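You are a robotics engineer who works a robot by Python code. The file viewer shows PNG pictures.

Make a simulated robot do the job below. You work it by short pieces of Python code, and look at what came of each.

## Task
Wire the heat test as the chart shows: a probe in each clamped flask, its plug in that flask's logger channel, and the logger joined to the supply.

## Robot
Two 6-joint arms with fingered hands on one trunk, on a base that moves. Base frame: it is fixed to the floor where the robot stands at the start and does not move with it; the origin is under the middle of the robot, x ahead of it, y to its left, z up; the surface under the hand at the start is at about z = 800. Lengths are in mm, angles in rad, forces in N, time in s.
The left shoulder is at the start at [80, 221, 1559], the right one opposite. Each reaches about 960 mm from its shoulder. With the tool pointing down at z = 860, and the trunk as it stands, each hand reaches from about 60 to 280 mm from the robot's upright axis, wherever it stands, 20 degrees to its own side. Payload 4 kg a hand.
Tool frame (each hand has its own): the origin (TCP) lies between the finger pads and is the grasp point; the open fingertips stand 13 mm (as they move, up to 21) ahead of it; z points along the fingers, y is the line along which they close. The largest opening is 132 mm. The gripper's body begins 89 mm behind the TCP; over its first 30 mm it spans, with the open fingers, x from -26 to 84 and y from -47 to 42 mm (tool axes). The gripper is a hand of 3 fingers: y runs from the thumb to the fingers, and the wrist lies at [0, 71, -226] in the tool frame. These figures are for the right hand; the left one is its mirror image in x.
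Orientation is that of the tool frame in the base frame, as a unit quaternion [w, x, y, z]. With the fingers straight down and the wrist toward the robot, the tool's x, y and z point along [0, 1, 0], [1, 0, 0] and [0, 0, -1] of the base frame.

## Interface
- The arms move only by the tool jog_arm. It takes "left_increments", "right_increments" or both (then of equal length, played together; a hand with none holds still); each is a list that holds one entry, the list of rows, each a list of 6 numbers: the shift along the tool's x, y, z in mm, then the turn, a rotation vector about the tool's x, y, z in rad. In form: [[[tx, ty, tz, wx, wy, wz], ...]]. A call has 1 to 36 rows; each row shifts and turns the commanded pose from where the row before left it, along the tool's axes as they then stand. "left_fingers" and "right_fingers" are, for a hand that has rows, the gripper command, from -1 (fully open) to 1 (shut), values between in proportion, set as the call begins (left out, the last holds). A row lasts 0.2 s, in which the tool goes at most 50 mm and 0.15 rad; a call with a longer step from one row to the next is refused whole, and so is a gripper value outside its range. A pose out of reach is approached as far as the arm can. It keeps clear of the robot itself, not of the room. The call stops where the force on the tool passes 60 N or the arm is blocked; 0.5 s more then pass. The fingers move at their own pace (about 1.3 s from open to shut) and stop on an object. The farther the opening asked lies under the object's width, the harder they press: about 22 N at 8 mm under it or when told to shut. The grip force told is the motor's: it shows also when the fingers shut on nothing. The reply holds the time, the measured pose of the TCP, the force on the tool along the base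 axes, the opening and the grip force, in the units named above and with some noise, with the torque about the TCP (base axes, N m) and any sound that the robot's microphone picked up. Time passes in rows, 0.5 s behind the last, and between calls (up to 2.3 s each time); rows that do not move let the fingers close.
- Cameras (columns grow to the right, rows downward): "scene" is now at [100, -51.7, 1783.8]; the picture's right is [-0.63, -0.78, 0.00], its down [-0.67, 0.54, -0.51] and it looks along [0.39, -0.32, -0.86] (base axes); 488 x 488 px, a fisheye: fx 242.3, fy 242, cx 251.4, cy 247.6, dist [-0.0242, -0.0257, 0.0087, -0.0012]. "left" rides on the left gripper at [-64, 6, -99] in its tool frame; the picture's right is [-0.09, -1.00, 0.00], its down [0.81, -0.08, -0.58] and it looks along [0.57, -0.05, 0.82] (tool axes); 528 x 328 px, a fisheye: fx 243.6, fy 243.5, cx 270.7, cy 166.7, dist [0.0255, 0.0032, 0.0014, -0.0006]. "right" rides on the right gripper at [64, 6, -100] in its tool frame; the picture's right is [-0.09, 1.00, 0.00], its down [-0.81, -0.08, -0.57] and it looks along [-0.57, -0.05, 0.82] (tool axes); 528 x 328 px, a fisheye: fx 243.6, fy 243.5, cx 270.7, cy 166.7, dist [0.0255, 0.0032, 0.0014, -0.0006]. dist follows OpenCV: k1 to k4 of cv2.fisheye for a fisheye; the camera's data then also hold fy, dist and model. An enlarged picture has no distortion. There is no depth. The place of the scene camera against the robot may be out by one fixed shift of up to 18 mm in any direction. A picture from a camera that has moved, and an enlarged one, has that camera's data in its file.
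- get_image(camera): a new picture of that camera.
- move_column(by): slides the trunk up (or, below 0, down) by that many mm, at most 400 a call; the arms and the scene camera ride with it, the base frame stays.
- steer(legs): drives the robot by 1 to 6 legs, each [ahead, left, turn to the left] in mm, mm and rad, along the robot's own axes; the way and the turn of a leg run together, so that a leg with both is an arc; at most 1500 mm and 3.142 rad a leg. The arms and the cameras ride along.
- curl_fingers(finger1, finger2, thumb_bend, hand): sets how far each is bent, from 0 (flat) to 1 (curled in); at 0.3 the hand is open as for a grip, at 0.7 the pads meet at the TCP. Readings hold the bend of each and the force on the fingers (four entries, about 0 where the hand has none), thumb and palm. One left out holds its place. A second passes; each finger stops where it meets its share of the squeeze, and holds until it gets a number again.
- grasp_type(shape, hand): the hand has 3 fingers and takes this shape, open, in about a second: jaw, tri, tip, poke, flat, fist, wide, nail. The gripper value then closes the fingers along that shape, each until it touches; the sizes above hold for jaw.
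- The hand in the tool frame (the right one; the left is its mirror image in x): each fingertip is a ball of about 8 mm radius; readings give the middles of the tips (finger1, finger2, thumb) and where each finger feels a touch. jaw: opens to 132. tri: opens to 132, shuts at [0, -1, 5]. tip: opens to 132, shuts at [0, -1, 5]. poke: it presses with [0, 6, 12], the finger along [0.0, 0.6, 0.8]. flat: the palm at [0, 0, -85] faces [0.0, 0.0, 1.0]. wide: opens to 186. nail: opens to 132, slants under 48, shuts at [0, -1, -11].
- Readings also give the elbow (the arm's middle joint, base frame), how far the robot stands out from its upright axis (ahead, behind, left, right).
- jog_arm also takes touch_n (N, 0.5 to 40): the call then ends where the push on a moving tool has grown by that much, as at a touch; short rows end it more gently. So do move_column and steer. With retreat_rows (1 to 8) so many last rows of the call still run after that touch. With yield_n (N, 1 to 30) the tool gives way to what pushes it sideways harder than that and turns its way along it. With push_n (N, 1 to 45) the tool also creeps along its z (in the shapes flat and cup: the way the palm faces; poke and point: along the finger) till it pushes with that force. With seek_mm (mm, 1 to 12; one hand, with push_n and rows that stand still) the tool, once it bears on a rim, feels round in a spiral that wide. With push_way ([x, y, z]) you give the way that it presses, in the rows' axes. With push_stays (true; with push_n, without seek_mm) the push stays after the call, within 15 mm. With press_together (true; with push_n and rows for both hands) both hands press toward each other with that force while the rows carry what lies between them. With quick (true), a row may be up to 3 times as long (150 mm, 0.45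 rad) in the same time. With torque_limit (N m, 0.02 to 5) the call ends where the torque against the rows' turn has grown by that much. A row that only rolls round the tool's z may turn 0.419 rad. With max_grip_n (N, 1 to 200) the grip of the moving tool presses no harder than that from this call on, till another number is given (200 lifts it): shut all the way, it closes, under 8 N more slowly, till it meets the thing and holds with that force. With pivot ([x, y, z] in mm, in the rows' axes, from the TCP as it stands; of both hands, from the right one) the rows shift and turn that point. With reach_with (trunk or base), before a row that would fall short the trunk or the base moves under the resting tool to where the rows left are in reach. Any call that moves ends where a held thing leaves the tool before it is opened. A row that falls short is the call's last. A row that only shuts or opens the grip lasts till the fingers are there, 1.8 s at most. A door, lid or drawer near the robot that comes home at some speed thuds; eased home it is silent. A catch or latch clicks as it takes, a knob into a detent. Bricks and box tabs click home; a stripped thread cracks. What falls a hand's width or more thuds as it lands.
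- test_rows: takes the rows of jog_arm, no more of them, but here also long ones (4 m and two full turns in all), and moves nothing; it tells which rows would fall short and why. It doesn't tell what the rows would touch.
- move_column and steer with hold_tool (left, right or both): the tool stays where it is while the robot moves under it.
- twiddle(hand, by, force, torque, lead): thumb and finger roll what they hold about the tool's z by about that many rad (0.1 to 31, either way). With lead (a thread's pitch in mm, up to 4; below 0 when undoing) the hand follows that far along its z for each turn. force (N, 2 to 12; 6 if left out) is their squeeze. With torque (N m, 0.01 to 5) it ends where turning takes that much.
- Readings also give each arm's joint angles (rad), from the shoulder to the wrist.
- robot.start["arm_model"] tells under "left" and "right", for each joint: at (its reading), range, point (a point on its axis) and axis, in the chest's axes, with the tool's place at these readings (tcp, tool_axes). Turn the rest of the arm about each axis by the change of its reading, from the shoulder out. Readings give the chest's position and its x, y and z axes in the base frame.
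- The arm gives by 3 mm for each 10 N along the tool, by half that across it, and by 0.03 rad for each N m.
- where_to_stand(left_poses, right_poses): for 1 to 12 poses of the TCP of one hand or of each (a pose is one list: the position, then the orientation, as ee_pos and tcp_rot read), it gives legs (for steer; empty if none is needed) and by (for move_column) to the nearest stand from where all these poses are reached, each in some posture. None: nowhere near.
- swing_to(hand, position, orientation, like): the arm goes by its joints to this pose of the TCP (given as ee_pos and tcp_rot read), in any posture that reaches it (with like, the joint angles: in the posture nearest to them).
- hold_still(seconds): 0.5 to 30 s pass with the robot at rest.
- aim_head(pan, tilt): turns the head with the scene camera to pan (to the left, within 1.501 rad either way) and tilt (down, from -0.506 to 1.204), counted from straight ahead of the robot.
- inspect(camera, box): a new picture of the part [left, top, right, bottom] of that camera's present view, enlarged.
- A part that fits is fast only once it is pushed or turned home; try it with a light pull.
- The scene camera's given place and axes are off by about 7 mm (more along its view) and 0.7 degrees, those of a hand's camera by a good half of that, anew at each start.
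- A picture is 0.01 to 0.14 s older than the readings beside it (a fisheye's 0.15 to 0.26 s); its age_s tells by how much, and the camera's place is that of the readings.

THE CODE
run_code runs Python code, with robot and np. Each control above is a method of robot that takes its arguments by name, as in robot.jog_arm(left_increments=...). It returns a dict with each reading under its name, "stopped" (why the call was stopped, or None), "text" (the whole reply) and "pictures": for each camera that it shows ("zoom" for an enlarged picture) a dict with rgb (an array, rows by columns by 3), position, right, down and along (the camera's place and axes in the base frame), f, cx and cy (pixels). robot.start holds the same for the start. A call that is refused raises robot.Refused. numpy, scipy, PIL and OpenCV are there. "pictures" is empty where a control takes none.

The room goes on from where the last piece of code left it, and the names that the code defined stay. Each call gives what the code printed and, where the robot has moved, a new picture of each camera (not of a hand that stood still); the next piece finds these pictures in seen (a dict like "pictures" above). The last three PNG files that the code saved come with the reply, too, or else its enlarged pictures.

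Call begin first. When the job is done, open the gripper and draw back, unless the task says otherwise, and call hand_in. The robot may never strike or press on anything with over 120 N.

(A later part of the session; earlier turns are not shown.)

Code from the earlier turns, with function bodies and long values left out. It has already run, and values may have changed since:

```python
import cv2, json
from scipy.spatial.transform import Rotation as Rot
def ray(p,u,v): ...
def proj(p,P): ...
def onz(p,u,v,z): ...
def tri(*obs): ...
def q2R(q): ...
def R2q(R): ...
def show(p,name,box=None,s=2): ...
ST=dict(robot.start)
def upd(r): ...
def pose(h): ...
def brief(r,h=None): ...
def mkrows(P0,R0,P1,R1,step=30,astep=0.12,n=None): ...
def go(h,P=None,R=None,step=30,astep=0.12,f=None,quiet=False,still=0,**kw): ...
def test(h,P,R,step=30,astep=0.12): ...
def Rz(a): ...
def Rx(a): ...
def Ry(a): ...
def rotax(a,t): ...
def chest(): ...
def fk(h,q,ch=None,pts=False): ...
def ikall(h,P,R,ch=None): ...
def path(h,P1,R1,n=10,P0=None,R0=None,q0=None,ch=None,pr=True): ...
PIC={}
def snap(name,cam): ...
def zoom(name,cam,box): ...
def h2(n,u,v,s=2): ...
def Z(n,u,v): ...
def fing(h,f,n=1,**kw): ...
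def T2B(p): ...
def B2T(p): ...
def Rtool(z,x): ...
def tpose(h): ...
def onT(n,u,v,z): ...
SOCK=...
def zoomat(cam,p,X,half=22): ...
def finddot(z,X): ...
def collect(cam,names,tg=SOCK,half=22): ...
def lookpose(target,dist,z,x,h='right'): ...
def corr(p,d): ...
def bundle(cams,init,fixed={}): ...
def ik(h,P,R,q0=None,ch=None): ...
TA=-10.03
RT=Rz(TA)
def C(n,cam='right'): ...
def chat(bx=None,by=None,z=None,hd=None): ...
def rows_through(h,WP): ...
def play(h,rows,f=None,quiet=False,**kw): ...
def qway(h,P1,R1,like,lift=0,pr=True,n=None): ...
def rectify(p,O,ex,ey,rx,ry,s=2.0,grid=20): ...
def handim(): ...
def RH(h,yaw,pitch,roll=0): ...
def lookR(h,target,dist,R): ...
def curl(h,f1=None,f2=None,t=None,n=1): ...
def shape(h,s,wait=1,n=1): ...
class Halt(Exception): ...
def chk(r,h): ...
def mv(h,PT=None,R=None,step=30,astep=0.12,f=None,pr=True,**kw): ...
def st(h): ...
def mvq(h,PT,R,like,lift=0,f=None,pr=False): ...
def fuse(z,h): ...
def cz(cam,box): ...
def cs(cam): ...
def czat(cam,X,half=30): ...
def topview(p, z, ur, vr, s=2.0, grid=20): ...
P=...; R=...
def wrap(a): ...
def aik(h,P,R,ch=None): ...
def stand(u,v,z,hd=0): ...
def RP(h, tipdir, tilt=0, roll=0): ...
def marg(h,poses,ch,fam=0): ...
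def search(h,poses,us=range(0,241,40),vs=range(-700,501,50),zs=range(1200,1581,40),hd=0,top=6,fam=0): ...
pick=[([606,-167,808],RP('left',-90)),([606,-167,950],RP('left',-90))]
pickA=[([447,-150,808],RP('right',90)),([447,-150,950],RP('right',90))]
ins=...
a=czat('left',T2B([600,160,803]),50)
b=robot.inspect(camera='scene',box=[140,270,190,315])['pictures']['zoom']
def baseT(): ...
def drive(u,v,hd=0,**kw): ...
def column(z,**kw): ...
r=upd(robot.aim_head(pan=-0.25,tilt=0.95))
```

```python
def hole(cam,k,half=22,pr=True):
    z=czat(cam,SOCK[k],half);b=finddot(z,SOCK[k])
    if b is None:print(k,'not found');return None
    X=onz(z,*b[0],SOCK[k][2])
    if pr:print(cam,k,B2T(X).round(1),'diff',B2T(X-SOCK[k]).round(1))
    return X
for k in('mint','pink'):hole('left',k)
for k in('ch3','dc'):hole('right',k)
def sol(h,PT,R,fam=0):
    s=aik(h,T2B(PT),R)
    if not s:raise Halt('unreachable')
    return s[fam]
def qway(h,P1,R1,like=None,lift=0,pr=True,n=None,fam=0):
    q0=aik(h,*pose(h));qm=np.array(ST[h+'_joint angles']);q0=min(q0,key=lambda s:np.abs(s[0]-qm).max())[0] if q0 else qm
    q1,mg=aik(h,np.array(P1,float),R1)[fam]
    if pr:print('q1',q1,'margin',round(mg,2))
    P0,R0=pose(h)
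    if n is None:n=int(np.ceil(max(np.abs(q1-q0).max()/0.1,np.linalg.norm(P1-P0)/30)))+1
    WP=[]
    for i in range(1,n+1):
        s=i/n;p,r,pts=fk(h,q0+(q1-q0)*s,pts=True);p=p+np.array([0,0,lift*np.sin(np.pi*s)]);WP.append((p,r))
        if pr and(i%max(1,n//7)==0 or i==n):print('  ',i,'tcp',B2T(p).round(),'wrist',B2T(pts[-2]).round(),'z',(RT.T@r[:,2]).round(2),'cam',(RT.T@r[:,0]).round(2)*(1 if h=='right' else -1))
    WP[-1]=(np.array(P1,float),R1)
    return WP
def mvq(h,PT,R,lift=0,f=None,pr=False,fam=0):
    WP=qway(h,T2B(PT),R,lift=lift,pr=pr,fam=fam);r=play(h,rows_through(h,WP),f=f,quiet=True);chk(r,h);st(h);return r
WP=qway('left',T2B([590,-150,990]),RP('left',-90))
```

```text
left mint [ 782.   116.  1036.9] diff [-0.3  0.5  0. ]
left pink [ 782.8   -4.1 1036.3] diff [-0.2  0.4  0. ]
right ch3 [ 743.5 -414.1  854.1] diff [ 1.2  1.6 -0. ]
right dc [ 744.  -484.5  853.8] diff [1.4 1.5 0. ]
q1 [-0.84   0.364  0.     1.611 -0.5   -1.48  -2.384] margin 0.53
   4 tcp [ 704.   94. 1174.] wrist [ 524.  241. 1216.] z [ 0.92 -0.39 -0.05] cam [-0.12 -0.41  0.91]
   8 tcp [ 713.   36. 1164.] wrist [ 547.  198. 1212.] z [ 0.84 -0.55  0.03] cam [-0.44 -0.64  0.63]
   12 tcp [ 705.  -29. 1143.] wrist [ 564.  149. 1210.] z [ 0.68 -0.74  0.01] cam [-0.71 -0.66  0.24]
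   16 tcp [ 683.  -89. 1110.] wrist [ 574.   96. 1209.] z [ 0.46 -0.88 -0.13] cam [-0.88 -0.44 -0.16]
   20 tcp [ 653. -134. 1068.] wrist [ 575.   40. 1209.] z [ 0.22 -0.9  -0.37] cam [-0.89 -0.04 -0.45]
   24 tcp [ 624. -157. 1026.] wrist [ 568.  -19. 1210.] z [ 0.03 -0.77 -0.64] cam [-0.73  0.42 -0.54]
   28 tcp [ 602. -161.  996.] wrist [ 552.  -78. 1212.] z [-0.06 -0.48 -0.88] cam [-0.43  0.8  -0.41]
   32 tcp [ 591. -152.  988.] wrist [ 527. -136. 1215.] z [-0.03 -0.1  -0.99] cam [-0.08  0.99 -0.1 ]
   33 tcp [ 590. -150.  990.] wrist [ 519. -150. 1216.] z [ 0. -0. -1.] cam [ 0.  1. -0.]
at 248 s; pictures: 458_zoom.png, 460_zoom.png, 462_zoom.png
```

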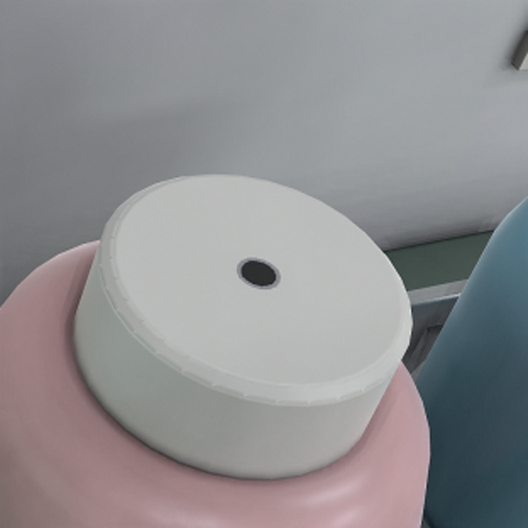

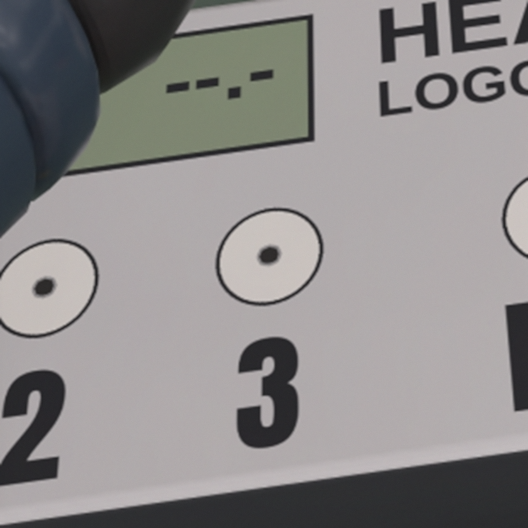

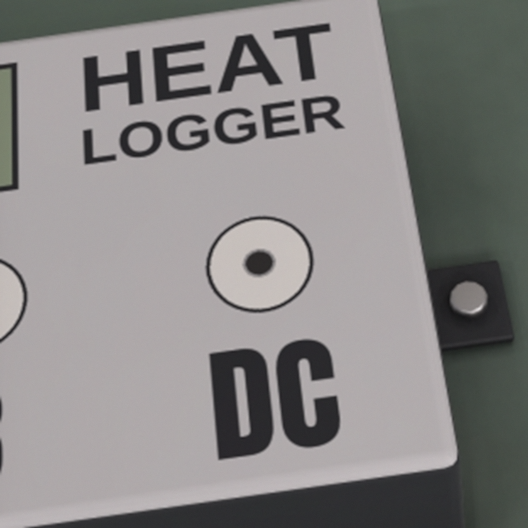

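```python
BOX={'table':([378,-2000,760],[965,240,800]),'wall':([964,-3000,0],[1100,3000,3000]),'back':([826,-197,800],[836,190,948]),'plate':([720,-198,800],[854,191,806]),'logger':([683,-526,800],[820,-265,855]),'supply':([688,-722,800],[798,-650,856]),'card':([820,-1150,800],[964,-825,1030]),'chart':([958,-690,875],[965,-265,1140])}
CYL={}
for k,v in(('mint',115.5),('pink',-4.5),('blue',-125)):CYL[k]=(783,v,44,1008);CYL[k+'cap']=(783,v,28,1037)
def spheres(h,P,R,q,gap,ch=None):
    s=1 if h=='right' else -1;g=gap/2+8;L=[]
    kt=-45-(g-10)*0.42;kf=43+(g-10)*0.40;mt=-22-(g-10)*0.78;mf=28+(g-10)*0.66
    for x in(12,-12):L+=[('tip',(x,g,5),8),('fmid',(x,mf,-10),11),('fkn',(x,kf,-38),12),('fpr',(x,(kf+30)/2,-62),13)]
    L+=[('tip',(0,-g,4),8),('tmid',(0,mt,-14),10),('tkn',(0,kt,-40),13),('tpr',(0,(kt-30)/2,-64),12)]
    L+=[('palm',(0,y,-112),29) for y in(-19,0,16)]+[('cam',(66*s,6,-104),20),('cam',(62*s,8,-122),15),('flange',(0,12,-152),33),('flange',(0,38,-184),42)]
    out=[(n,B2T(P+R@np.array(p,float)),r) for n,p,r in L]
    if q is not None:
        _,_,pts=fk(h,q,ch,pts=True);W=pts[4];E=pts[2];F=pts[3];a=np.cross(W-F,pts[5]-W);a/=np.linalg.norm(a)+1e-9
        out+=[('wrist',B2T(W+a*t),40) for t in(-30,0,30)]+[('fore',B2T(W+(F-W)*t),45) for t in(0.25,0.5,0.75,1)]+[('elbow',B2T(E),70)]
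    return out
def clearance(sph,skip=()):
    res=[]
    for n,p,r in sph:
        for k,(a,b) in BOX.items():
            if (n,k) in skip:continue
            d=np.maximum(np.maximum(np.array(a)-p,p-np.array(b)),0);res.append((np.linalg.norm(d)-r,n,k))
        for k,(u,v,rr,zt) in CYL.items():
            if (n,k) in skip:continue
            d=np.hypot(max(np.hypot(p[0]-u,p[1]-v)-rr,0),max(p[2]-zt,0));res.append((d-r,n,k))
    res.sort();return res
def nearq(h,P,R,qp,ch=None):
    s=aik(h,P,R,ch)
    if not s:return None,-1
    return min(s,key=lambda a:np.abs(a[0]-qp).max())
def checkWP(h,WP,gap=None,skip=(),pr=True):
    gap=ST[h+'_finger_gap'] if gap is None else gap;q=np.array(ST[h+'_joint angles']);best=(999,);mm=9;o='left' if h=='right' else 'right'
    oth=spheres(o,*pose(o),ST[o+'_joint angles'],ST[o+'_finger_gap']);op=np.array([a[1] for a in oth]);orr=np.array([a[2] for a in oth]);jump=0
    for i,(P,R) in enumerate(WP):
        q2,mg=nearq(h,P,R,q);mm=min(mm,mg)
        if q2 is not None:jump=max(jump,np.abs(q2-q).max());q=q2
        sp=spheres(h,P,R,q,gap);c=clearance(sp,skip)[0]
        for n,p,r in sp:
            d=(np.linalg.norm(op-p,axis=1)-orr-r).min()
            if d<c[0]:c=(d,n,'otherarm')
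        if c[0]<best[0]:best=(round(float(c[0]),1),c[1],c[2],i)
    if pr:print('clear',best,'jointmargin',round(float(mm),2),'jump',round(float(jump),2))
    return best[0],mm,jump
def lineWP(h,P1,R1,step=15,astep=0.08):
    P0,R0=pose(h);rv=Rot.from_matrix(R0.T@R1).as_rotvec();n=max(1,int(np.ceil(max(np.linalg.norm(P1-P0)/step,np.linalg.norm(rv)/astep))))
    return [(P0+(P1-P0)*i/n,R0@Rot.from_rotvec(rv*i/n).as_matrix()) for i in range(1,n+1)]
_mv=mv
def gap_of(f):return 66*(1-f)
def mv(h,PT=None,R=None,need=12,skip=(),f=None,pr=True,**kw):
    P0,R0=pose(h);P=P0 if PT is None else T2B(PT);R=R0 if R is None else R
    gp=ST[h+'_finger_gap'] if f is None else max(gap_of(f),ST[h+'_finger_gap'])
    c,m,j=checkWP(h,lineWP(h,P,R),gp,skip,pr)
    if c<need or j>0.8:raise Halt(f'clearance {c} jump {j}')
    return _mv(h,B2T(P),R,f=f,pr=pr,**kw)
def mvq(h,PT,R,lift=0,f=None,pr=False,fam=0,need=15,skip=(),dry=False):
    WP=qway(h,T2B(PT),R,lift=lift,pr=pr,fam=fam);gp=ST[h+'_finger_gap'] if f is None else max(gap_of(f),ST[h+'_finger_gap'])
    c,m,j=checkWP(h,WP,gp,skip)
    if dry:return
    if c<need or m<0.02:raise Halt(f'clearance {c} margin {m}')
    r=play(h,rows_through(h,WP),f=f,quiet=True);chk(r,h);st(h);return r
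mv('left',[610,110,1180],f=0.3)
mvq('left',[600,-160,960],RP('left',-90))
```

```text
clear (152.3, 'tip', 'mintcap', 0) jointmargin 0.18 jump 0.04
left T [ 609.8  111.3 1179.7] F [ 1.6 -0.2  0.1] gap 65.9 grip 1.3 J [0.141, -0.312, 0.0, 2.4, 1.265, -1.314, 0.7] ch 1451.3 t 248.8
clear (68.6, 'tkn', 'blue', 28) jointmargin 0.21 jump 0.1
left T [ 601.2 -161.   959.7] F [ 0.4 -0.7  0.5] gap 45.3 grip 0.0 J [-0.846, 0.375, 0.0, 1.51, -0.513, -1.4, -2.334] ch 1451.8 t 256.0
at 256 s; pictures: scene, left
```

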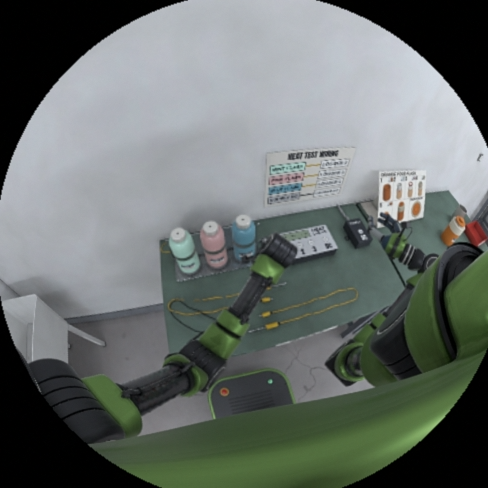

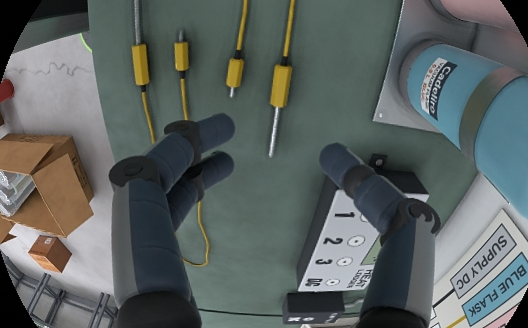

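```python
PIC['b1']=czat('left',T2B([585,-185,807]),65)
mv('left',[585,-340,850],f=0.55)
r=upd(robot.jog_arm(left_increments=[[[0,0,2,0,0,0]]*24],touch_n=2.0));brief(r,'left');P,R=pose('left');print([ (P+R@np.array(t))[2]-8 for t in r['left_fingertips']],r['left_finger forces'])
r=upd(robot.hold_still(seconds=0.6));P,R=pose('left');print([ (P+R@np.array(t))[2]-8 for t in r['left_fingertips']],r['left_mean force'],r['left_finger forces'])
mv('left',[585,-340,870],need=-5)
mv('left',[606,-150,865])
upd(robot.hold_still(seconds=0.6))
PIC['b2']=czat('left',T2B([590,-195,807]),85)
show(np.hstack([PIC['b1']['rgb'],PIC['b2']['rgb']]),'a.png',s=1)
```

```text
clear (37.0, 'tip', 'table', 14) jointmargin -1.0 jump 0.19
Traceback (most recent call last):
  File "code58", line 3, in <module>
    mv('left',[585,-340,850],f=0.55)
    ~~^^^^^^^^^^^^^^^^^^^^^^^^^^^^^^
  File "code57", line 53, in mv
    return _mv(h,B2T(P),R,f=f,pr=pr,**kw)
  File "code43", line 12, in mv
    if 'every row is in reach' not in t: raise Halt(t)
                                         ^^^^^^^^^^^^^
Halt: left hand would fall short: row 7, 8 (row 7: the arm is stretched; short by 5.0 mm and 0.0 rad; the last pose is in reach with the trunk moved by -200.0 mm; with reach_with the robot looks for a place from which the rows are in reach)
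left fingertips at the last pose, as now bent (base frame): [[487.0, -420.0, 845.0], [483.0, -443.0, 845.0], [546.0, -442.0, 846.0]]
at 256 s; pictures: scene, 468_zoom.png
```

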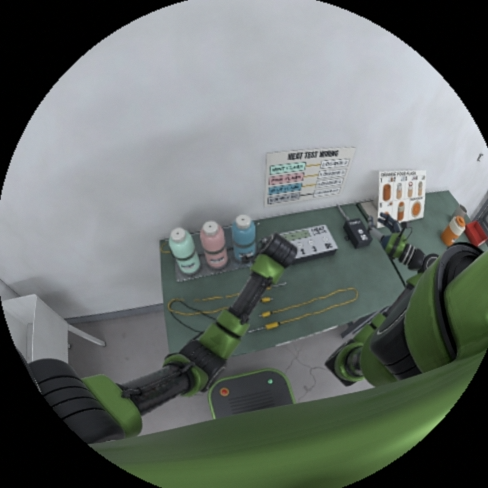

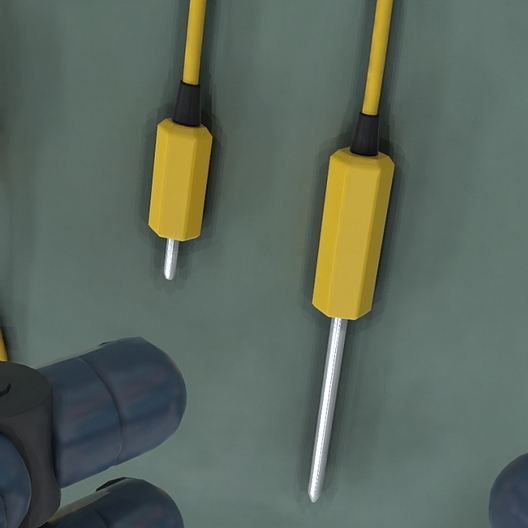

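```python
mv('left',[590,-190,880],f=0.2)
upd(robot.hold_still(seconds=0.6))
PIC['b2']=czat('left',T2B([585,-195,807]),90)
show(np.vstack([topview(PIC[k],808,(535,630),(-275,-120),s=6,grid=10) for k in('b1','b2')]),'a.png',s=1)
show(PIC['b2'],'b.png',s=1.5)
```

```text
clear (67.0, 'tip', 'table', 5) jointmargin 0.64 jump 0.06
left T [ 589.3 -189.3  877.2] F [ 0.4 -0.9 -0.3] gap 52.2 grip 0.1 J [-0.897, 0.4, 0.0, 1.234, -0.569, -1.211, -2.154] ch 1451.8 t 257.1
at 258 s; pictures: scene, left, a.png, b.png
```

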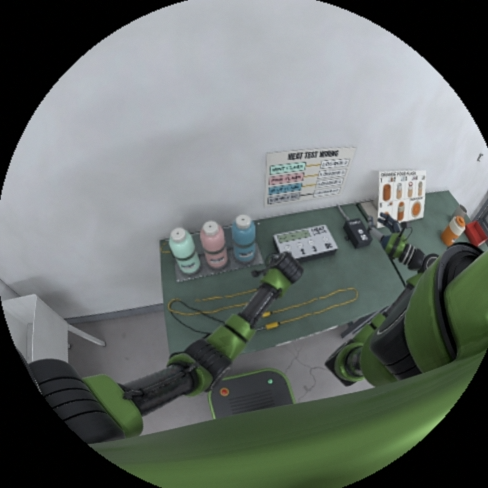

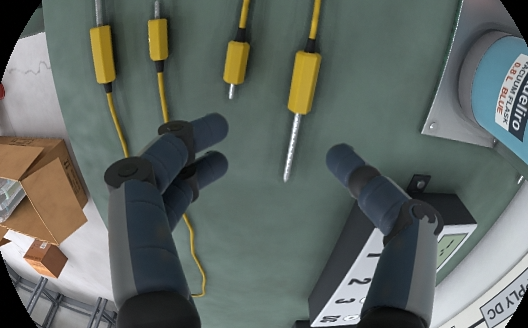

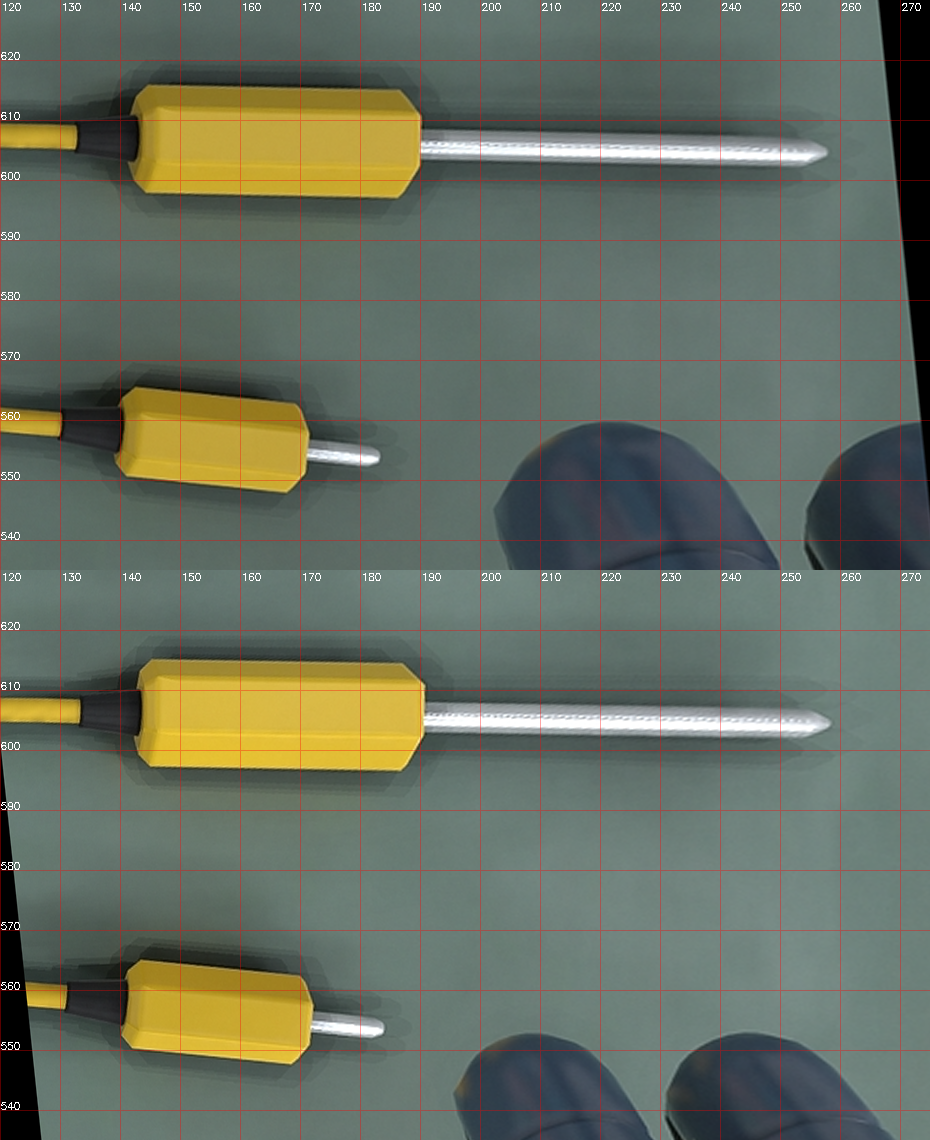

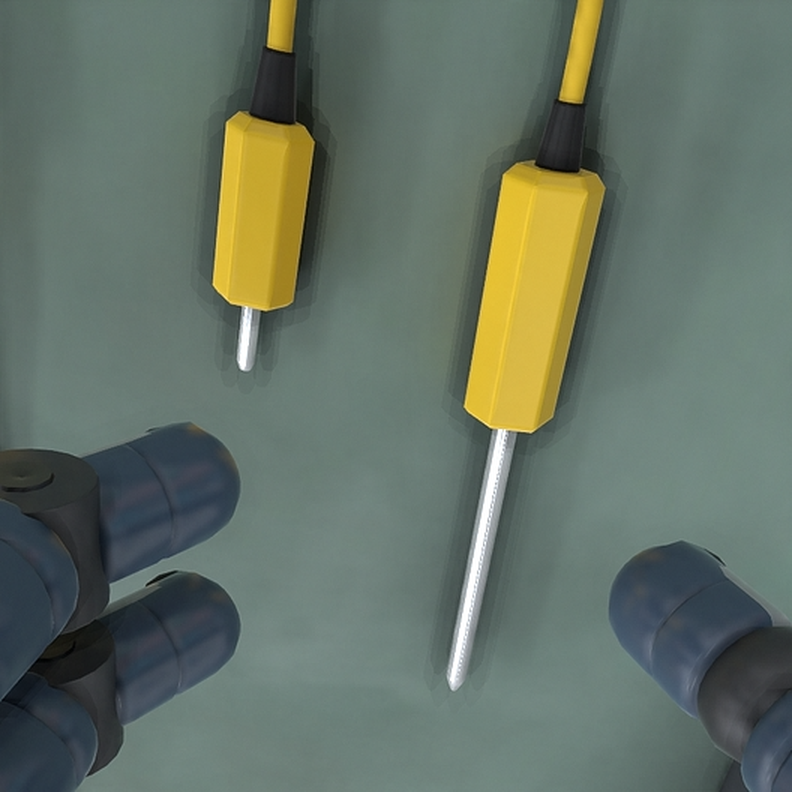

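```python
def tips(h):
    P,R=pose(h);return np.array([B2T(P+R@np.array(t)) for t in ST[h+'_fingertips']])
def jog(h,dT,n=1,f=None,tail=0,**kw):
    P,R=pose(h);d=R.T@T2B(dT)/n;a={h+'_increments':[[[float(d[0]),float(d[1]),float(d[2]),0,0,0]]*n+[[0.0]*6]*tail]}
    if f is not None:a[h+'_fingers']=f
    return upd(robot.jog_arm(**a,**kw))
def rest(s=0.6):return upd(robot.hold_still(seconds=s))
mv('left',[606.3,-160,835],RP('left',-91),f=0.53);rest();st('left');print(tips('left'))
r=jog('left',[0,0,-30],15,touch_n=2.0);print(r['stopped']);r=rest();st('left');print(tips('left'),r['left_mean force'],r['left_finger forces'])
```

```text
clear (22.0, 'tip', 'table', 3) jointmargin 0.82 jump 0.04
left T [ 606.2 -161.4  838.1] F [-0.4 -0.3 -0.3] gap 28.6 grip 0.1 J [-0.836, 0.375, 0.0, 1.154, -0.562, -1.08, -2.168] ch 1451.8 t 258.7
left T [ 606.1 -161.2  838.2] F [ 0.8 -1.1 -0.3] gap 32.0 grip 0.1 J [-0.836, 0.374, 0.0, 1.155, -0.562, -1.08, -2.168] ch 1451.8 t 259.3
[[ 583.434 -148.913  833.74 ]
 [ 582.645 -172.802  833.173]
 [ 631.439 -161.297  834.594]]
stopped in row 13 (left hand): the force on the tool changed by as much as was asked; the commanded pose now lies on the row's line, as far along as the tool got
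left T [ 607.5 -161.   813.6] F [-0.4 -0.7  1.4] gap 32.2 grip 0.1 J [-0.834, 0.391, 0.0, 1.063, -0.585, -1.016, -2.122] ch 1451.8 t 263.0
[[ 584.812 -148.669  809.14 ]
 [ 584.024 -172.558  808.573]
 [ 632.818 -161.054  809.994]] [-0.31, -0.16, 0.02] [0.1, 0.0, 0.0, 0.0, 0.1, 0.0]
at 263 s; pictures: scene, left
```

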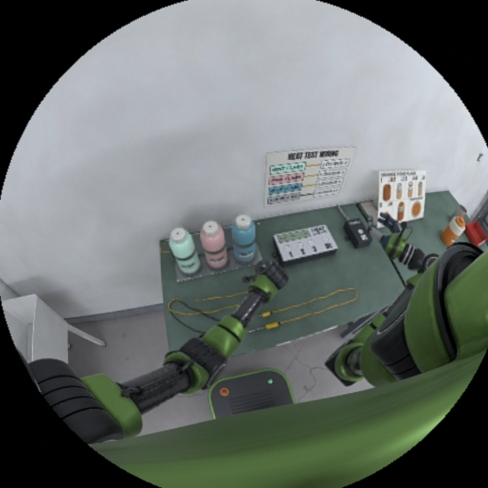

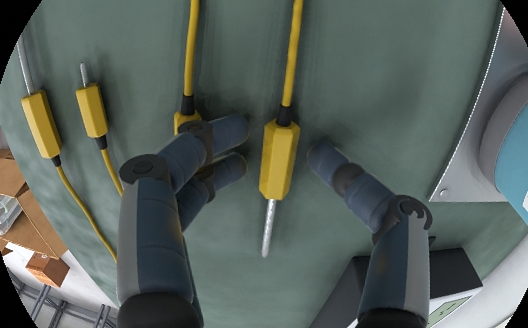

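```python
def grip(h,N=200):
    r=upd(robot.jog_arm(**{h+'_increments':[[[0.0]*6]*3],h+'_fingers':1.0},max_grip_n=N));r=rest(0.5)
    print('gap',r[h+'_finger_gap'],'grip',r[h+'_gripper_force'],r[h+'_fingertips'],r[h+'_finger forces'],'F',r[h+'_mean force']);return r
r=grip('left');print(r['text'])
a=cz('left',[200,80,360,270])
r=jog('left',[0,0,40],8);r=rest();st('left');print(r['left_fingertips'],r['left_finger forces'],r['left_mean force'])
b=cz('left',[200,80,360,270]);show(np.hstack([a['rgb'],b['rgb']]),'a.png',s=1.2)
```

```text
gap 14.6 grip 5.2 [[-11.8, 14.3, 5.1], [11.2, 13.7, 4.7], [0.7, -15.7, 4.0]] [2.2, 2.2, 0.1, 0.0, 5.0, 0.0] F [-0.42, -0.33, 2.26]
time_s: 265.4
left_ee_pos: [569.4, -264.1, 815.2]
left_tcp_rot: [0.001, -0.636, 0.771, 0.001]
left_ft_force: [-0.3, -0.7, 2.2]
left_mean force: [-0.42, -0.33, 2.26]
left_moment: [0.0, 0.0, 0.05]
left_finger_gap: 14.6
left_gripper_force: 5.2
left_shape: jaw
left_bend: [0.67, 0.67, 0.65]
left_finger forces: [2.2, 2.2, 0.1, 0.0, 5.0, 0.0]
left_fingertips: [[-11.8, 14.3, 5.1], [11.2, 13.7, 4.7], [0.7, -15.7, 4.0]]
left_touch: [[-12.4, 7.8, 6.5], [12.5, 7.9, 7.8], [-0.5, -10.4, 7.7]]
left_joint angles: [-0.834, 0.387, 0.0, 1.066, -0.585, -1.018, -2.124]
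left_elbow: [319.4, 35.2, 1117.9]
right_ee_pos: [472.7, -597.3, 1181.4]
right_tcp_rot: [0.085, 0.761, -0.104, 0.635]
right_ft_force: [-0.3, 0.7, -0.6]
right_mean force: [-0.25, 0.01, 0.02]
right_moment: [0.03, -0.03, 0.02]
right_finger_gap: 26.5
right_gripper_force: 0.1
right_shape: jaw
right_bend: [0.62, 0.62, 0.62]
right_finger forces: [0.0, 0.0, 0.0, 0.1, 0.1, 0.0]
right_fingertips: [[11.8, 21.2, 5.0], [-12.5, 20.5, 5.5], [0.2, -22.0, 3.8]]
right_joint angles: [1.152, 0.044, 0.0, 2.07, 1.553, -1.808, 0.642]
right_elbow: [160.1, -303.5, 1079.4]
trunk travel left (down, up): [-704.0, 136.0]
robot x, y, heading: [104.8, -17.5, -0.171]
stands out: [557.0, 290.0, 320.0, 624.0]
chest position: [110.3, -21.0, 1451.9]
chest axes: [[0.9848, -0.1735, -0.0015], [0.1735, 0.9848, 0.0016], [0.0012, -0.0018, 1.0]]
head pan, tilt: [-0.251, 0.948]
left T [ 606.3 -161.5  854.3] F [ 0.2 -0.3  0.1] gap 13.7 grip 5.2 J [-0.836, 0.368, 0.0, 1.215, -0.548, -1.126, -2.201] ch 1451.8 t 268.0
[[-11.8, 14.3, 5.1], [11.2, 13.7, 4.7], [0.7, -15.7, 4.0]] [1.9, 1.9, 0.1, 0.0, 3.5, 0.1] [-0.08, 0.35, -0.12]
at 268 s; pictures: scene, left, a.png
```

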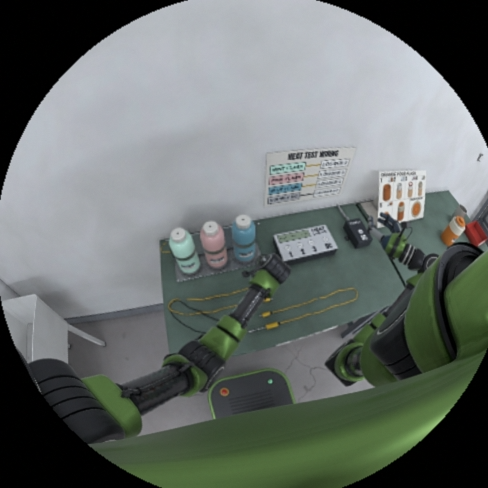

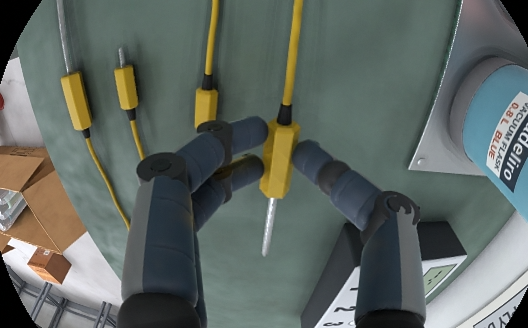

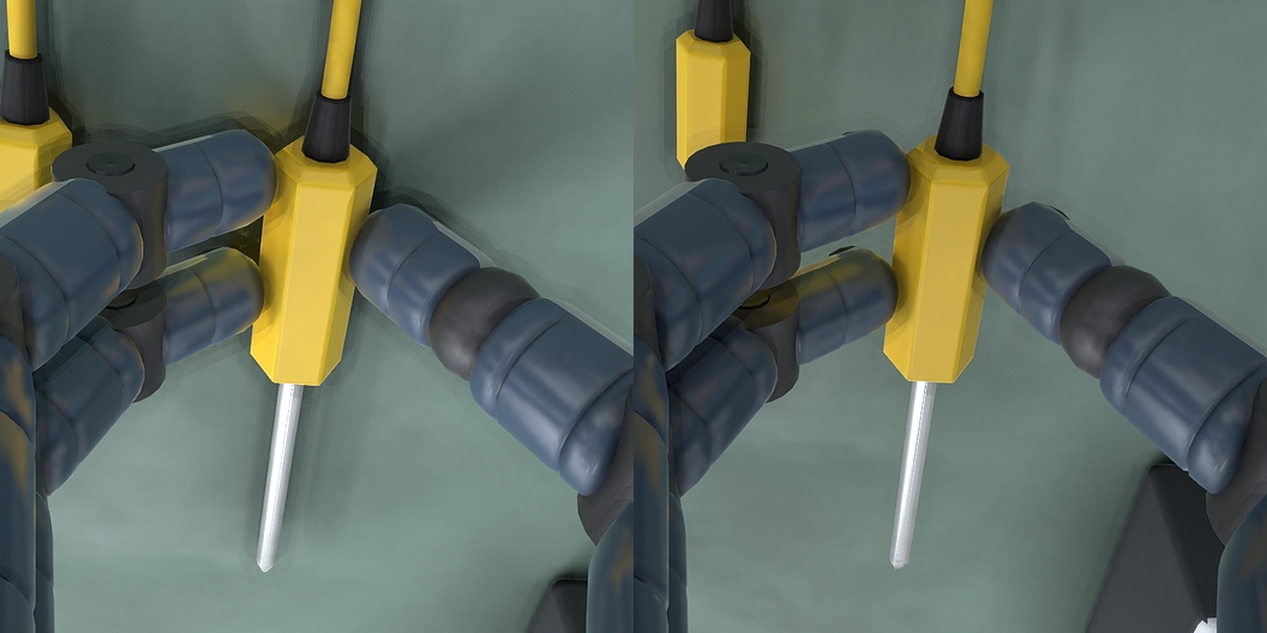

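```python
mv('left',[635,-140,850],step=10)
mv('left',[635,-140,819],step=6,need=0)
r=grip('left',15);print(r.get('left_touch'))
r=grip('left',200);print(r.get('left_touch'))
b=cz('left',[200,80,360,270]);show(b,'a.png',s=1)
```

```text
clear (37.0, 'tip', 'table', 2) jointmargin 0.75 jump 0.04
left T [ 634.2 -141.3  850.5] F [ 0.1  0.1 -0.9] gap 13.7 grip 5.6 J [-0.768, 0.382, 0.0, 1.182, -0.525, -1.073, -2.251] ch 1451.8 t 269.4
clear (5.9, 'tip', 'table', 2) jointmargin 0.73 jump 0.07
left T [ 635.2 -138.7  818.3] F [0.5 0.4 0. ] gap 13.7 grip 5.1 J [-0.766, 0.398, 0.0, 1.061, -0.56, -0.981, -2.19] ch 1451.8 t 271.0
gap 13.7 grip 5.0 [[-11.8, 14.3, 5.1], [11.2, 13.7, 4.7], [0.7, -15.7, 4.0]] [2.1, 2.0, 0.0, 0.1, 3.9, 0.0] F [0.3, -0.31, -0.37]
[[-11.5, 8.4, 8.4], [11.7, 8.5, 8.1], [-0.2, -10.0, 7.1]]
gap 13.7 grip 4.8 [[-11.8, 14.3, 5.1], [11.2, 13.7, 4.7], [0.7, -15.7, 4.0]] [2.1, 2.0, 0.1, 0.1, 3.9, 0.0] F [-0.04, -0.31, -0.45]
[[-12.4, 8.0, 7.2], [12.5, 7.7, 8.0], [0.0, -9.9, 6.5]]
at 273 s; pictures: scene, left, a.png
```

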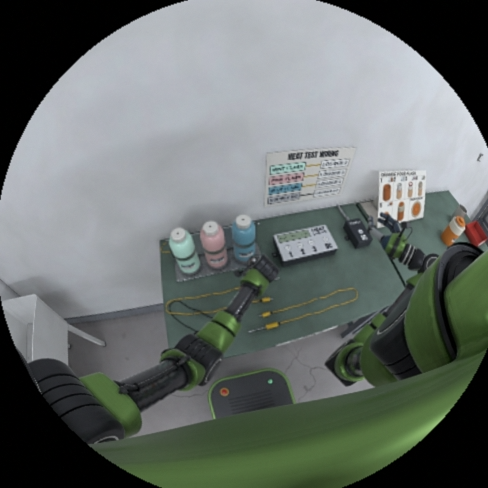

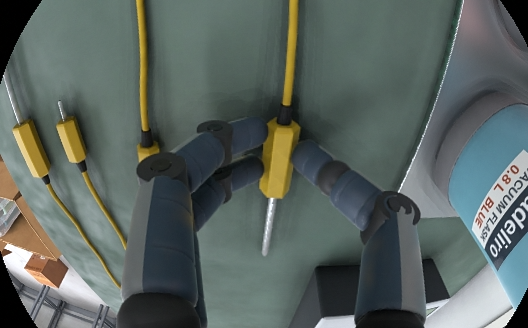

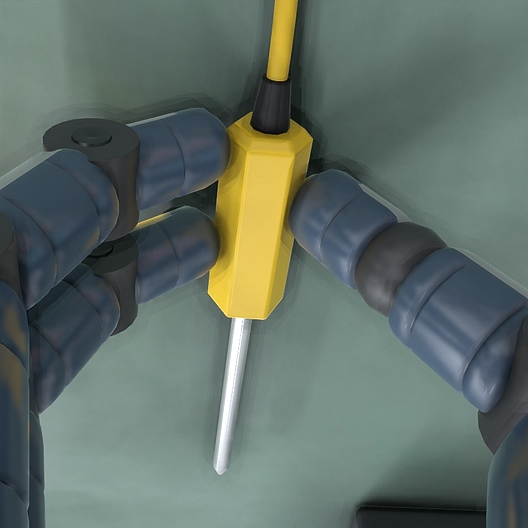

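```python
r=jog('left',[0,0,-8],8,touch_n=1.5);print(r['stopped']);st('left')
r=fing('left',0.53,n=2)
r=jog('left',[0,0,70],4)
r=upd(robot.grasp_type(shape='nail',hand='left'));r=fing('left',0.56);r=rest();print(r['left_fingertips'],r['left_finger_gap'])
z=czat('left',T2B([635,-160,808]),90);show(topview(z,808,(590,670),(-250,-90),s=6,grid=10),'a.png',s=1)
a=czat('right',pose('left')[0],30);show(a,'b.png',s=1)
```

```text
stopped in row 6 (left hand): the force on the tool changed by as much as was asked; the commanded pose now lies on the row's line, as far along as the tool got
left T [ 635.2 -138.2  815.1] F [-0.4 -0.5  0.2] gap 14.0 grip 5.2 J [-0.764, 0.398, 0.0, 1.052, -0.562, -0.972, -2.187] ch 1451.8 t 275.1
[[-12.9, 23.4, -10.2], [11.7, 21.1, -10.6], [0.0, -23.0, -12.0]] 28.2
at 281 s; pictures: scene, left, a.png, b.png
```

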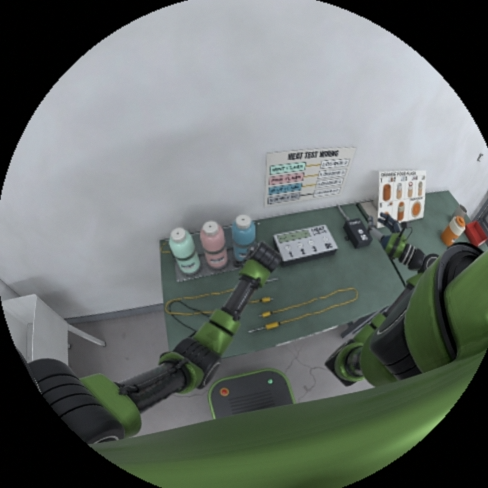

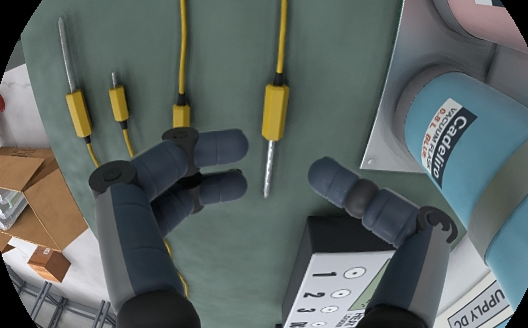

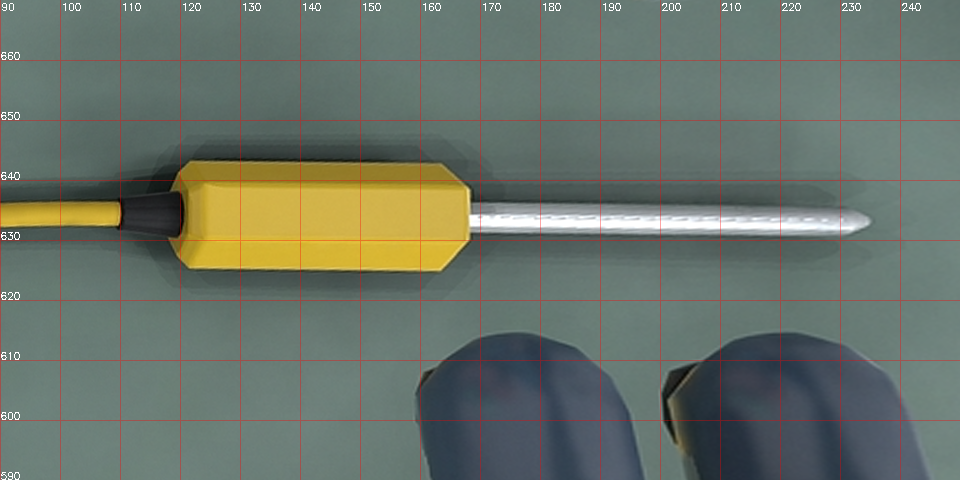

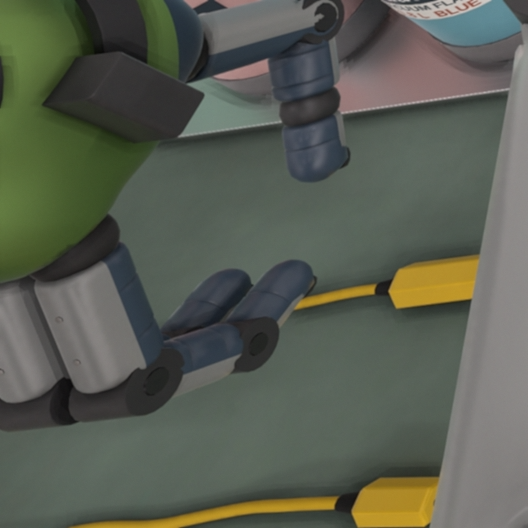

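```python
_mv('left',[634.2,-137.5,820],RP('left',-90.6),step=20);rest();st('left')
r=jog('left',[0,0,-26],13,touch_n=2.0);print(r['stopped']);st('left');print(tips('left'))
r=upd(robot.jog_arm(left_increments=[[[0.0]*6]*4],push_n=3));st('left');print(tips('left'),r['left_finger forces'],r.get('left_touch'))
r=upd(robot.jog_arm(left_increments=[[[0.0]*6]*8],left_fingers=1.0,max_grip_n=5,push_n=3));st('left');print(r['left_fingertips'],r['left_finger forces'],r.get('left_touch'))
a=cz('left',[190,90,370,290])
r=jog('left',[0,0,8],2);r=rest();st('left');print(r['left_fingertips'],r['left_finger forces'],r.get('left_touch'))
b=cz('left',[190,90,370,290]);show(np.hstack([a['rgb'],b['rgb']]),'a.png',s=1.2)
```

```text
left T [ 634.7 -138.4  820.4] F [ 0.3 -0.6 -0.6] gap 28.2 grip 0.1 J [-0.761, 0.396, 0.0, 1.073, -0.545, -0.986, -2.204] ch 1451.8 t 282.5
left T [ 634.5 -138.4  820.6] F [0.7 0.  0. ] gap 28.2 grip 0.1 J [-0.761, 0.394, 0.0, 1.075, -0.546, -0.986, -2.203] ch 1451.8 t 283.1
stopped in row 13 (left hand): the force on the tool changed by as much as was asked; the commanded pose now lies on the row's line, as far along as the tool got
left T [ 635.6 -136.3  798.5] F [ 0.3 -0.7  0.9] gap 28.1 grip 0.1 J [-0.759, 0.415, 0.0, 0.977, -0.576, -0.918, -2.154] ch 1451.8 t 286.3
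[[ 612.474 -122.91   808.614]
 [ 614.343 -147.544  809.154]
 [ 658.64  -136.611  810.512]]
left T [ 635.9 -136.6  798.3] F [ 0.9 -0.   3.9] gap 28.7 grip 0.1 J [-0.761, 0.415, 0.0, 0.974, -0.579, -0.915, -2.149] ch 1451.9 t 287.3
[[ 612.684 -123.274  808.29 ]
 [ 614.55  -147.908  808.829]
 [ 660.729 -137.406  810.855]] [0.0, 0.1, 0.0, 0.0, 3.9, 0.0] [None, None, [-2.1, -23.0, -1.3]]
left T [ 636.4 -138.4  798.3] F [ 0.2 -0.3  3. ] gap 14.5 grip 4.7 J [-0.759, 0.417, 0.0, 0.972, -0.576, -0.915, -2.15] ch 1451.8 t 289.7
[[-12.6, 15.3, -11.4], [12.7, 14.6, -11.9], [0.0, -16.1, -12.9]] [2.5, 2.5, 0.0, 0.0, 5.4, 0.0] [[-11.7, 9.7, -10.2], [10.5, 9.2, -9.6], [-1.4, -9.7, -8.4]]
left T [ 635.4 -137.9  803.8] F [ 0.2  0.5 -0.4] gap 13.9 grip 4.7 J [-0.761, 0.41, 0.0, 1.002, -0.567, -0.935, -2.166] ch 1451.8 t 291.1
[[-12.6, 15.3, -11.4], [12.7, 14.6, -11.9], [-0.1, -15.4, -13.0]] [1.8, 1.9, 0.1, 0.1, 3.3, 0.0] [[-11.5, 8.9, -10.1], [10.2, 8.0, -8.6], [0.2, -10.6, -8.7]]
at 291 s; pictures: scene, left, a.png
```

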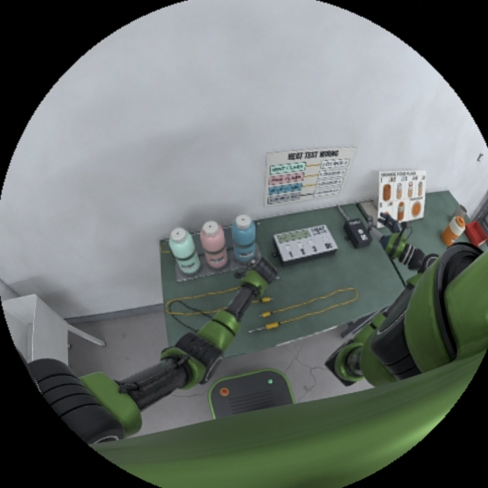

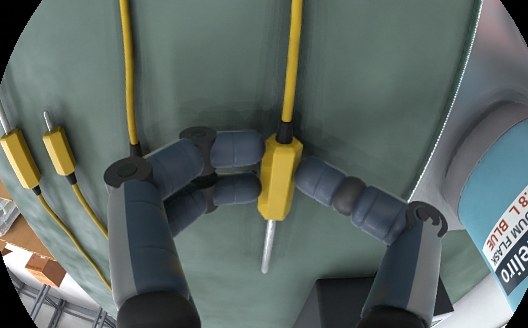

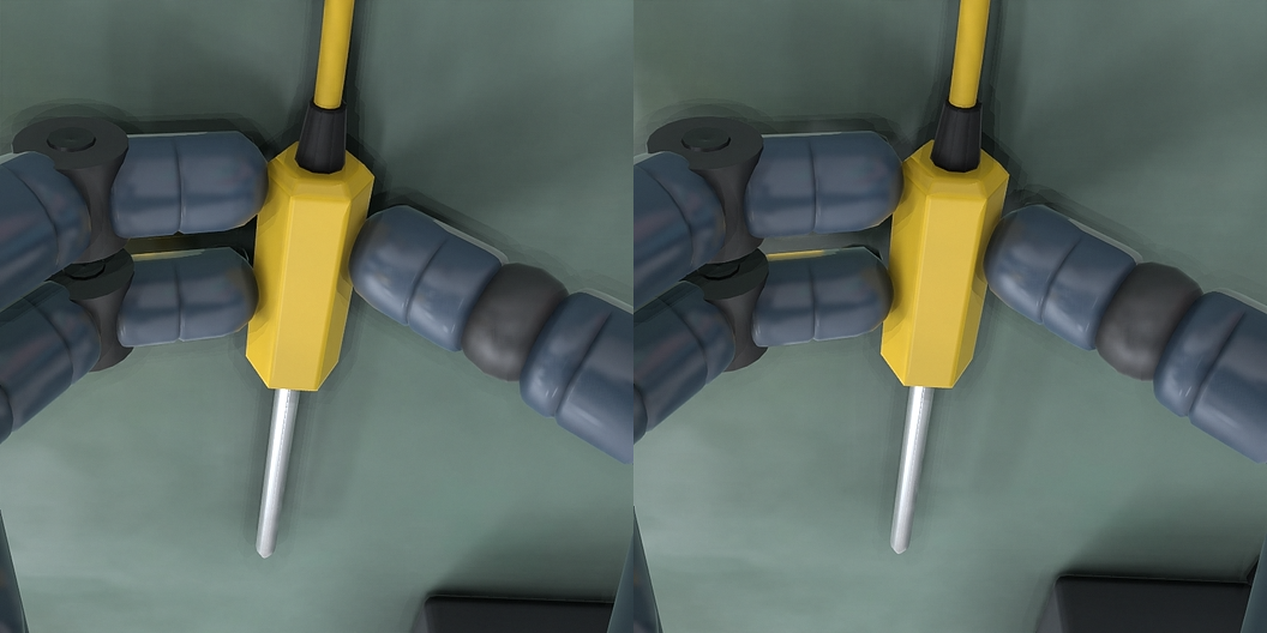

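```python
r=grip('left',12);print(r.get('left_touch'))
r=grip('left',200);print(r.get('left_touch'))
b=cz('left',[190,90,370,290]);show(b,'a.png',s=1)
```

```text
gap 13.5 grip 11.8 [[-12.6, 15.3, -11.4], [11.6, 13.4, -10.8], [-0.8, -15.7, -13.4]] [4.6, 4.4, 0.0, 0.0, 8.2, 0.0] F [0.03, -0.04, -0.36]
[[-12.2, 9.4, -10.2], [10.6, 9.6, -10.9], [0.1, -8.4, -9.4]]
gap 13.3 grip 22.0 [[-12.5, 14.0, -12.7], [11.6, 13.4, -10.8], [0.6, -14.1, -11.5]] [8.6, 8.3, 0.0, 0.1, 15.6, 0.0] F [0.14, -0.14, -0.69]
[[-11.7, 8.9, -10.2], [10.9, 9.6, -9.7], [-0.9, -8.6, -10.5]]
at 294 s; pictures: scene, a.png
```

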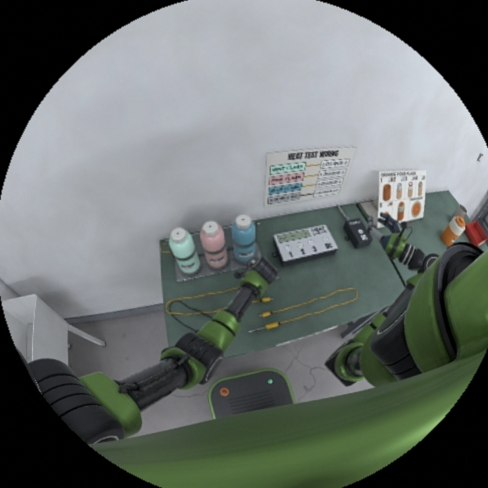

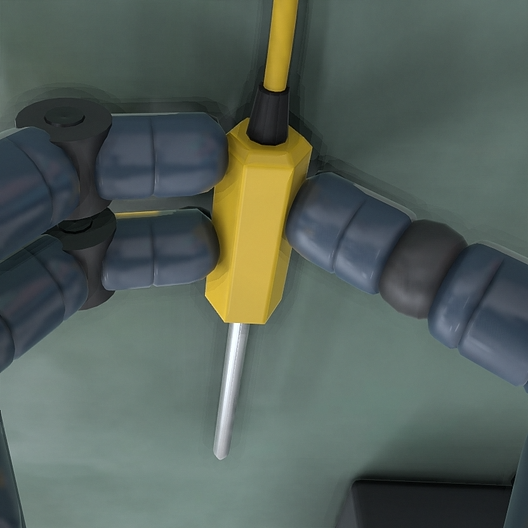

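```python
_sph=spheres;HELD={'left':0,'right':0};SHAPE={}
def spheres(h,P,R,q,gap,ch=None):
    s=1 if h=='right' else -1
    if ST[h+'_shape']=='nail' and gap<50:
        out=[a for a in _sph(h,P,R,q,gap,ch) if a[0] not in('tip','fmid','fkn','fpr','tmid','tkn','tpr')];g=gap/2+8;L=[]
        for x in(12,-12):L+=[('tip',(x,g,-11),8),('fmid',(x,g+24,-15),10),('fkn',(x,g+45,-42),12),('fpr',(x,(g+75)/2,-65),13)]
        L+=[('tip',(0,-g,-11),9),('tmid',(0,-g-20,-22),10),('tkn',(0,-g-47,-42),13),('tpr',(0,-(g+77)/2,-65),12)]
        out+=[(n,B2T(P+R@np.array(p,float)),r) for n,p,r in L]
    else:out=_sph(h,P,R,q,gap,ch)
    if HELD[h]:out+=[('held',B2T(P+R@np.array([-s*t,0,-9.])),4) for t in np.linspace(20,HELD[h]-4,4)]
    return out
HELD['left']=98
r=rest(2);print(r['left_fingertips'],r.get('left_touch'),r['left_gripper_force'])
_mv('left',[635,-130,850],step=8)
mv('left',[620,-60,980],step=20)
for P,R in [([640,60,1170],RH('left',-30,0)),([640,0,1170],RH('left',-45,0)),([640,60,1170],RH('left',-15,0))]:
    checkWP('left',lineWP('left',T2B(P),R));print(aik('left',T2B(P),R)[0])
```

```text
[[-12.5, 14.0, -12.7], [11.6, 13.4, -10.8], [0.6, -14.1, -11.5]] [[-11.4, 9.6, -10.0], [10.8, 8.6, -10.2], [-0.4, -9.2, -9.6]] 22.1
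left T [ 634.5 -130.   850. ] F [-0.4 -0.3  1.2] gap 13.2 grip 21.5 J [-0.75, 0.358, 0.0, 1.218, -0.508, -1.072, -2.276] ch 1451.8 t 297.3
clear (31.4, 'tkn', 'blue', 0) jointmargin 0.44 jump 0.07
left T [619.7 -61.4 980.6] F [-0.2 -0.4 -0.1] gap 12.9 grip 22.0 J [-0.663, 0.244, 0.0, 1.766, -0.398, -1.426, -2.555] ch 1451.8 t 299.4
clear (65.7, 'tkn', 'pink', 0) jointmargin -0.27 jump 3.16
(array([ 0.044, -0.202,  0.   ,  2.154,  1.455, -1.289,  0.4  ]), np.float64(0.411243493702941))
clear (66.6, 'tkn', 'pink', 0) jointmargin -0.17 jump 3.16
(array([-0.034, -0.067,  0.   ,  2.024,  1.526, -1.459,  0.391]), np.float64(0.5414269734043651))
clear (65.5, 'tkn', 'pink', 0) jointmargin -0.16 jump 3.15
(array([-0.135, -0.308,  0.   ,  2.242,  1.253, -0.885,  0.48 ]), np.float64(0.3239193534274514))
at 299 s; pictures: scene, left
```

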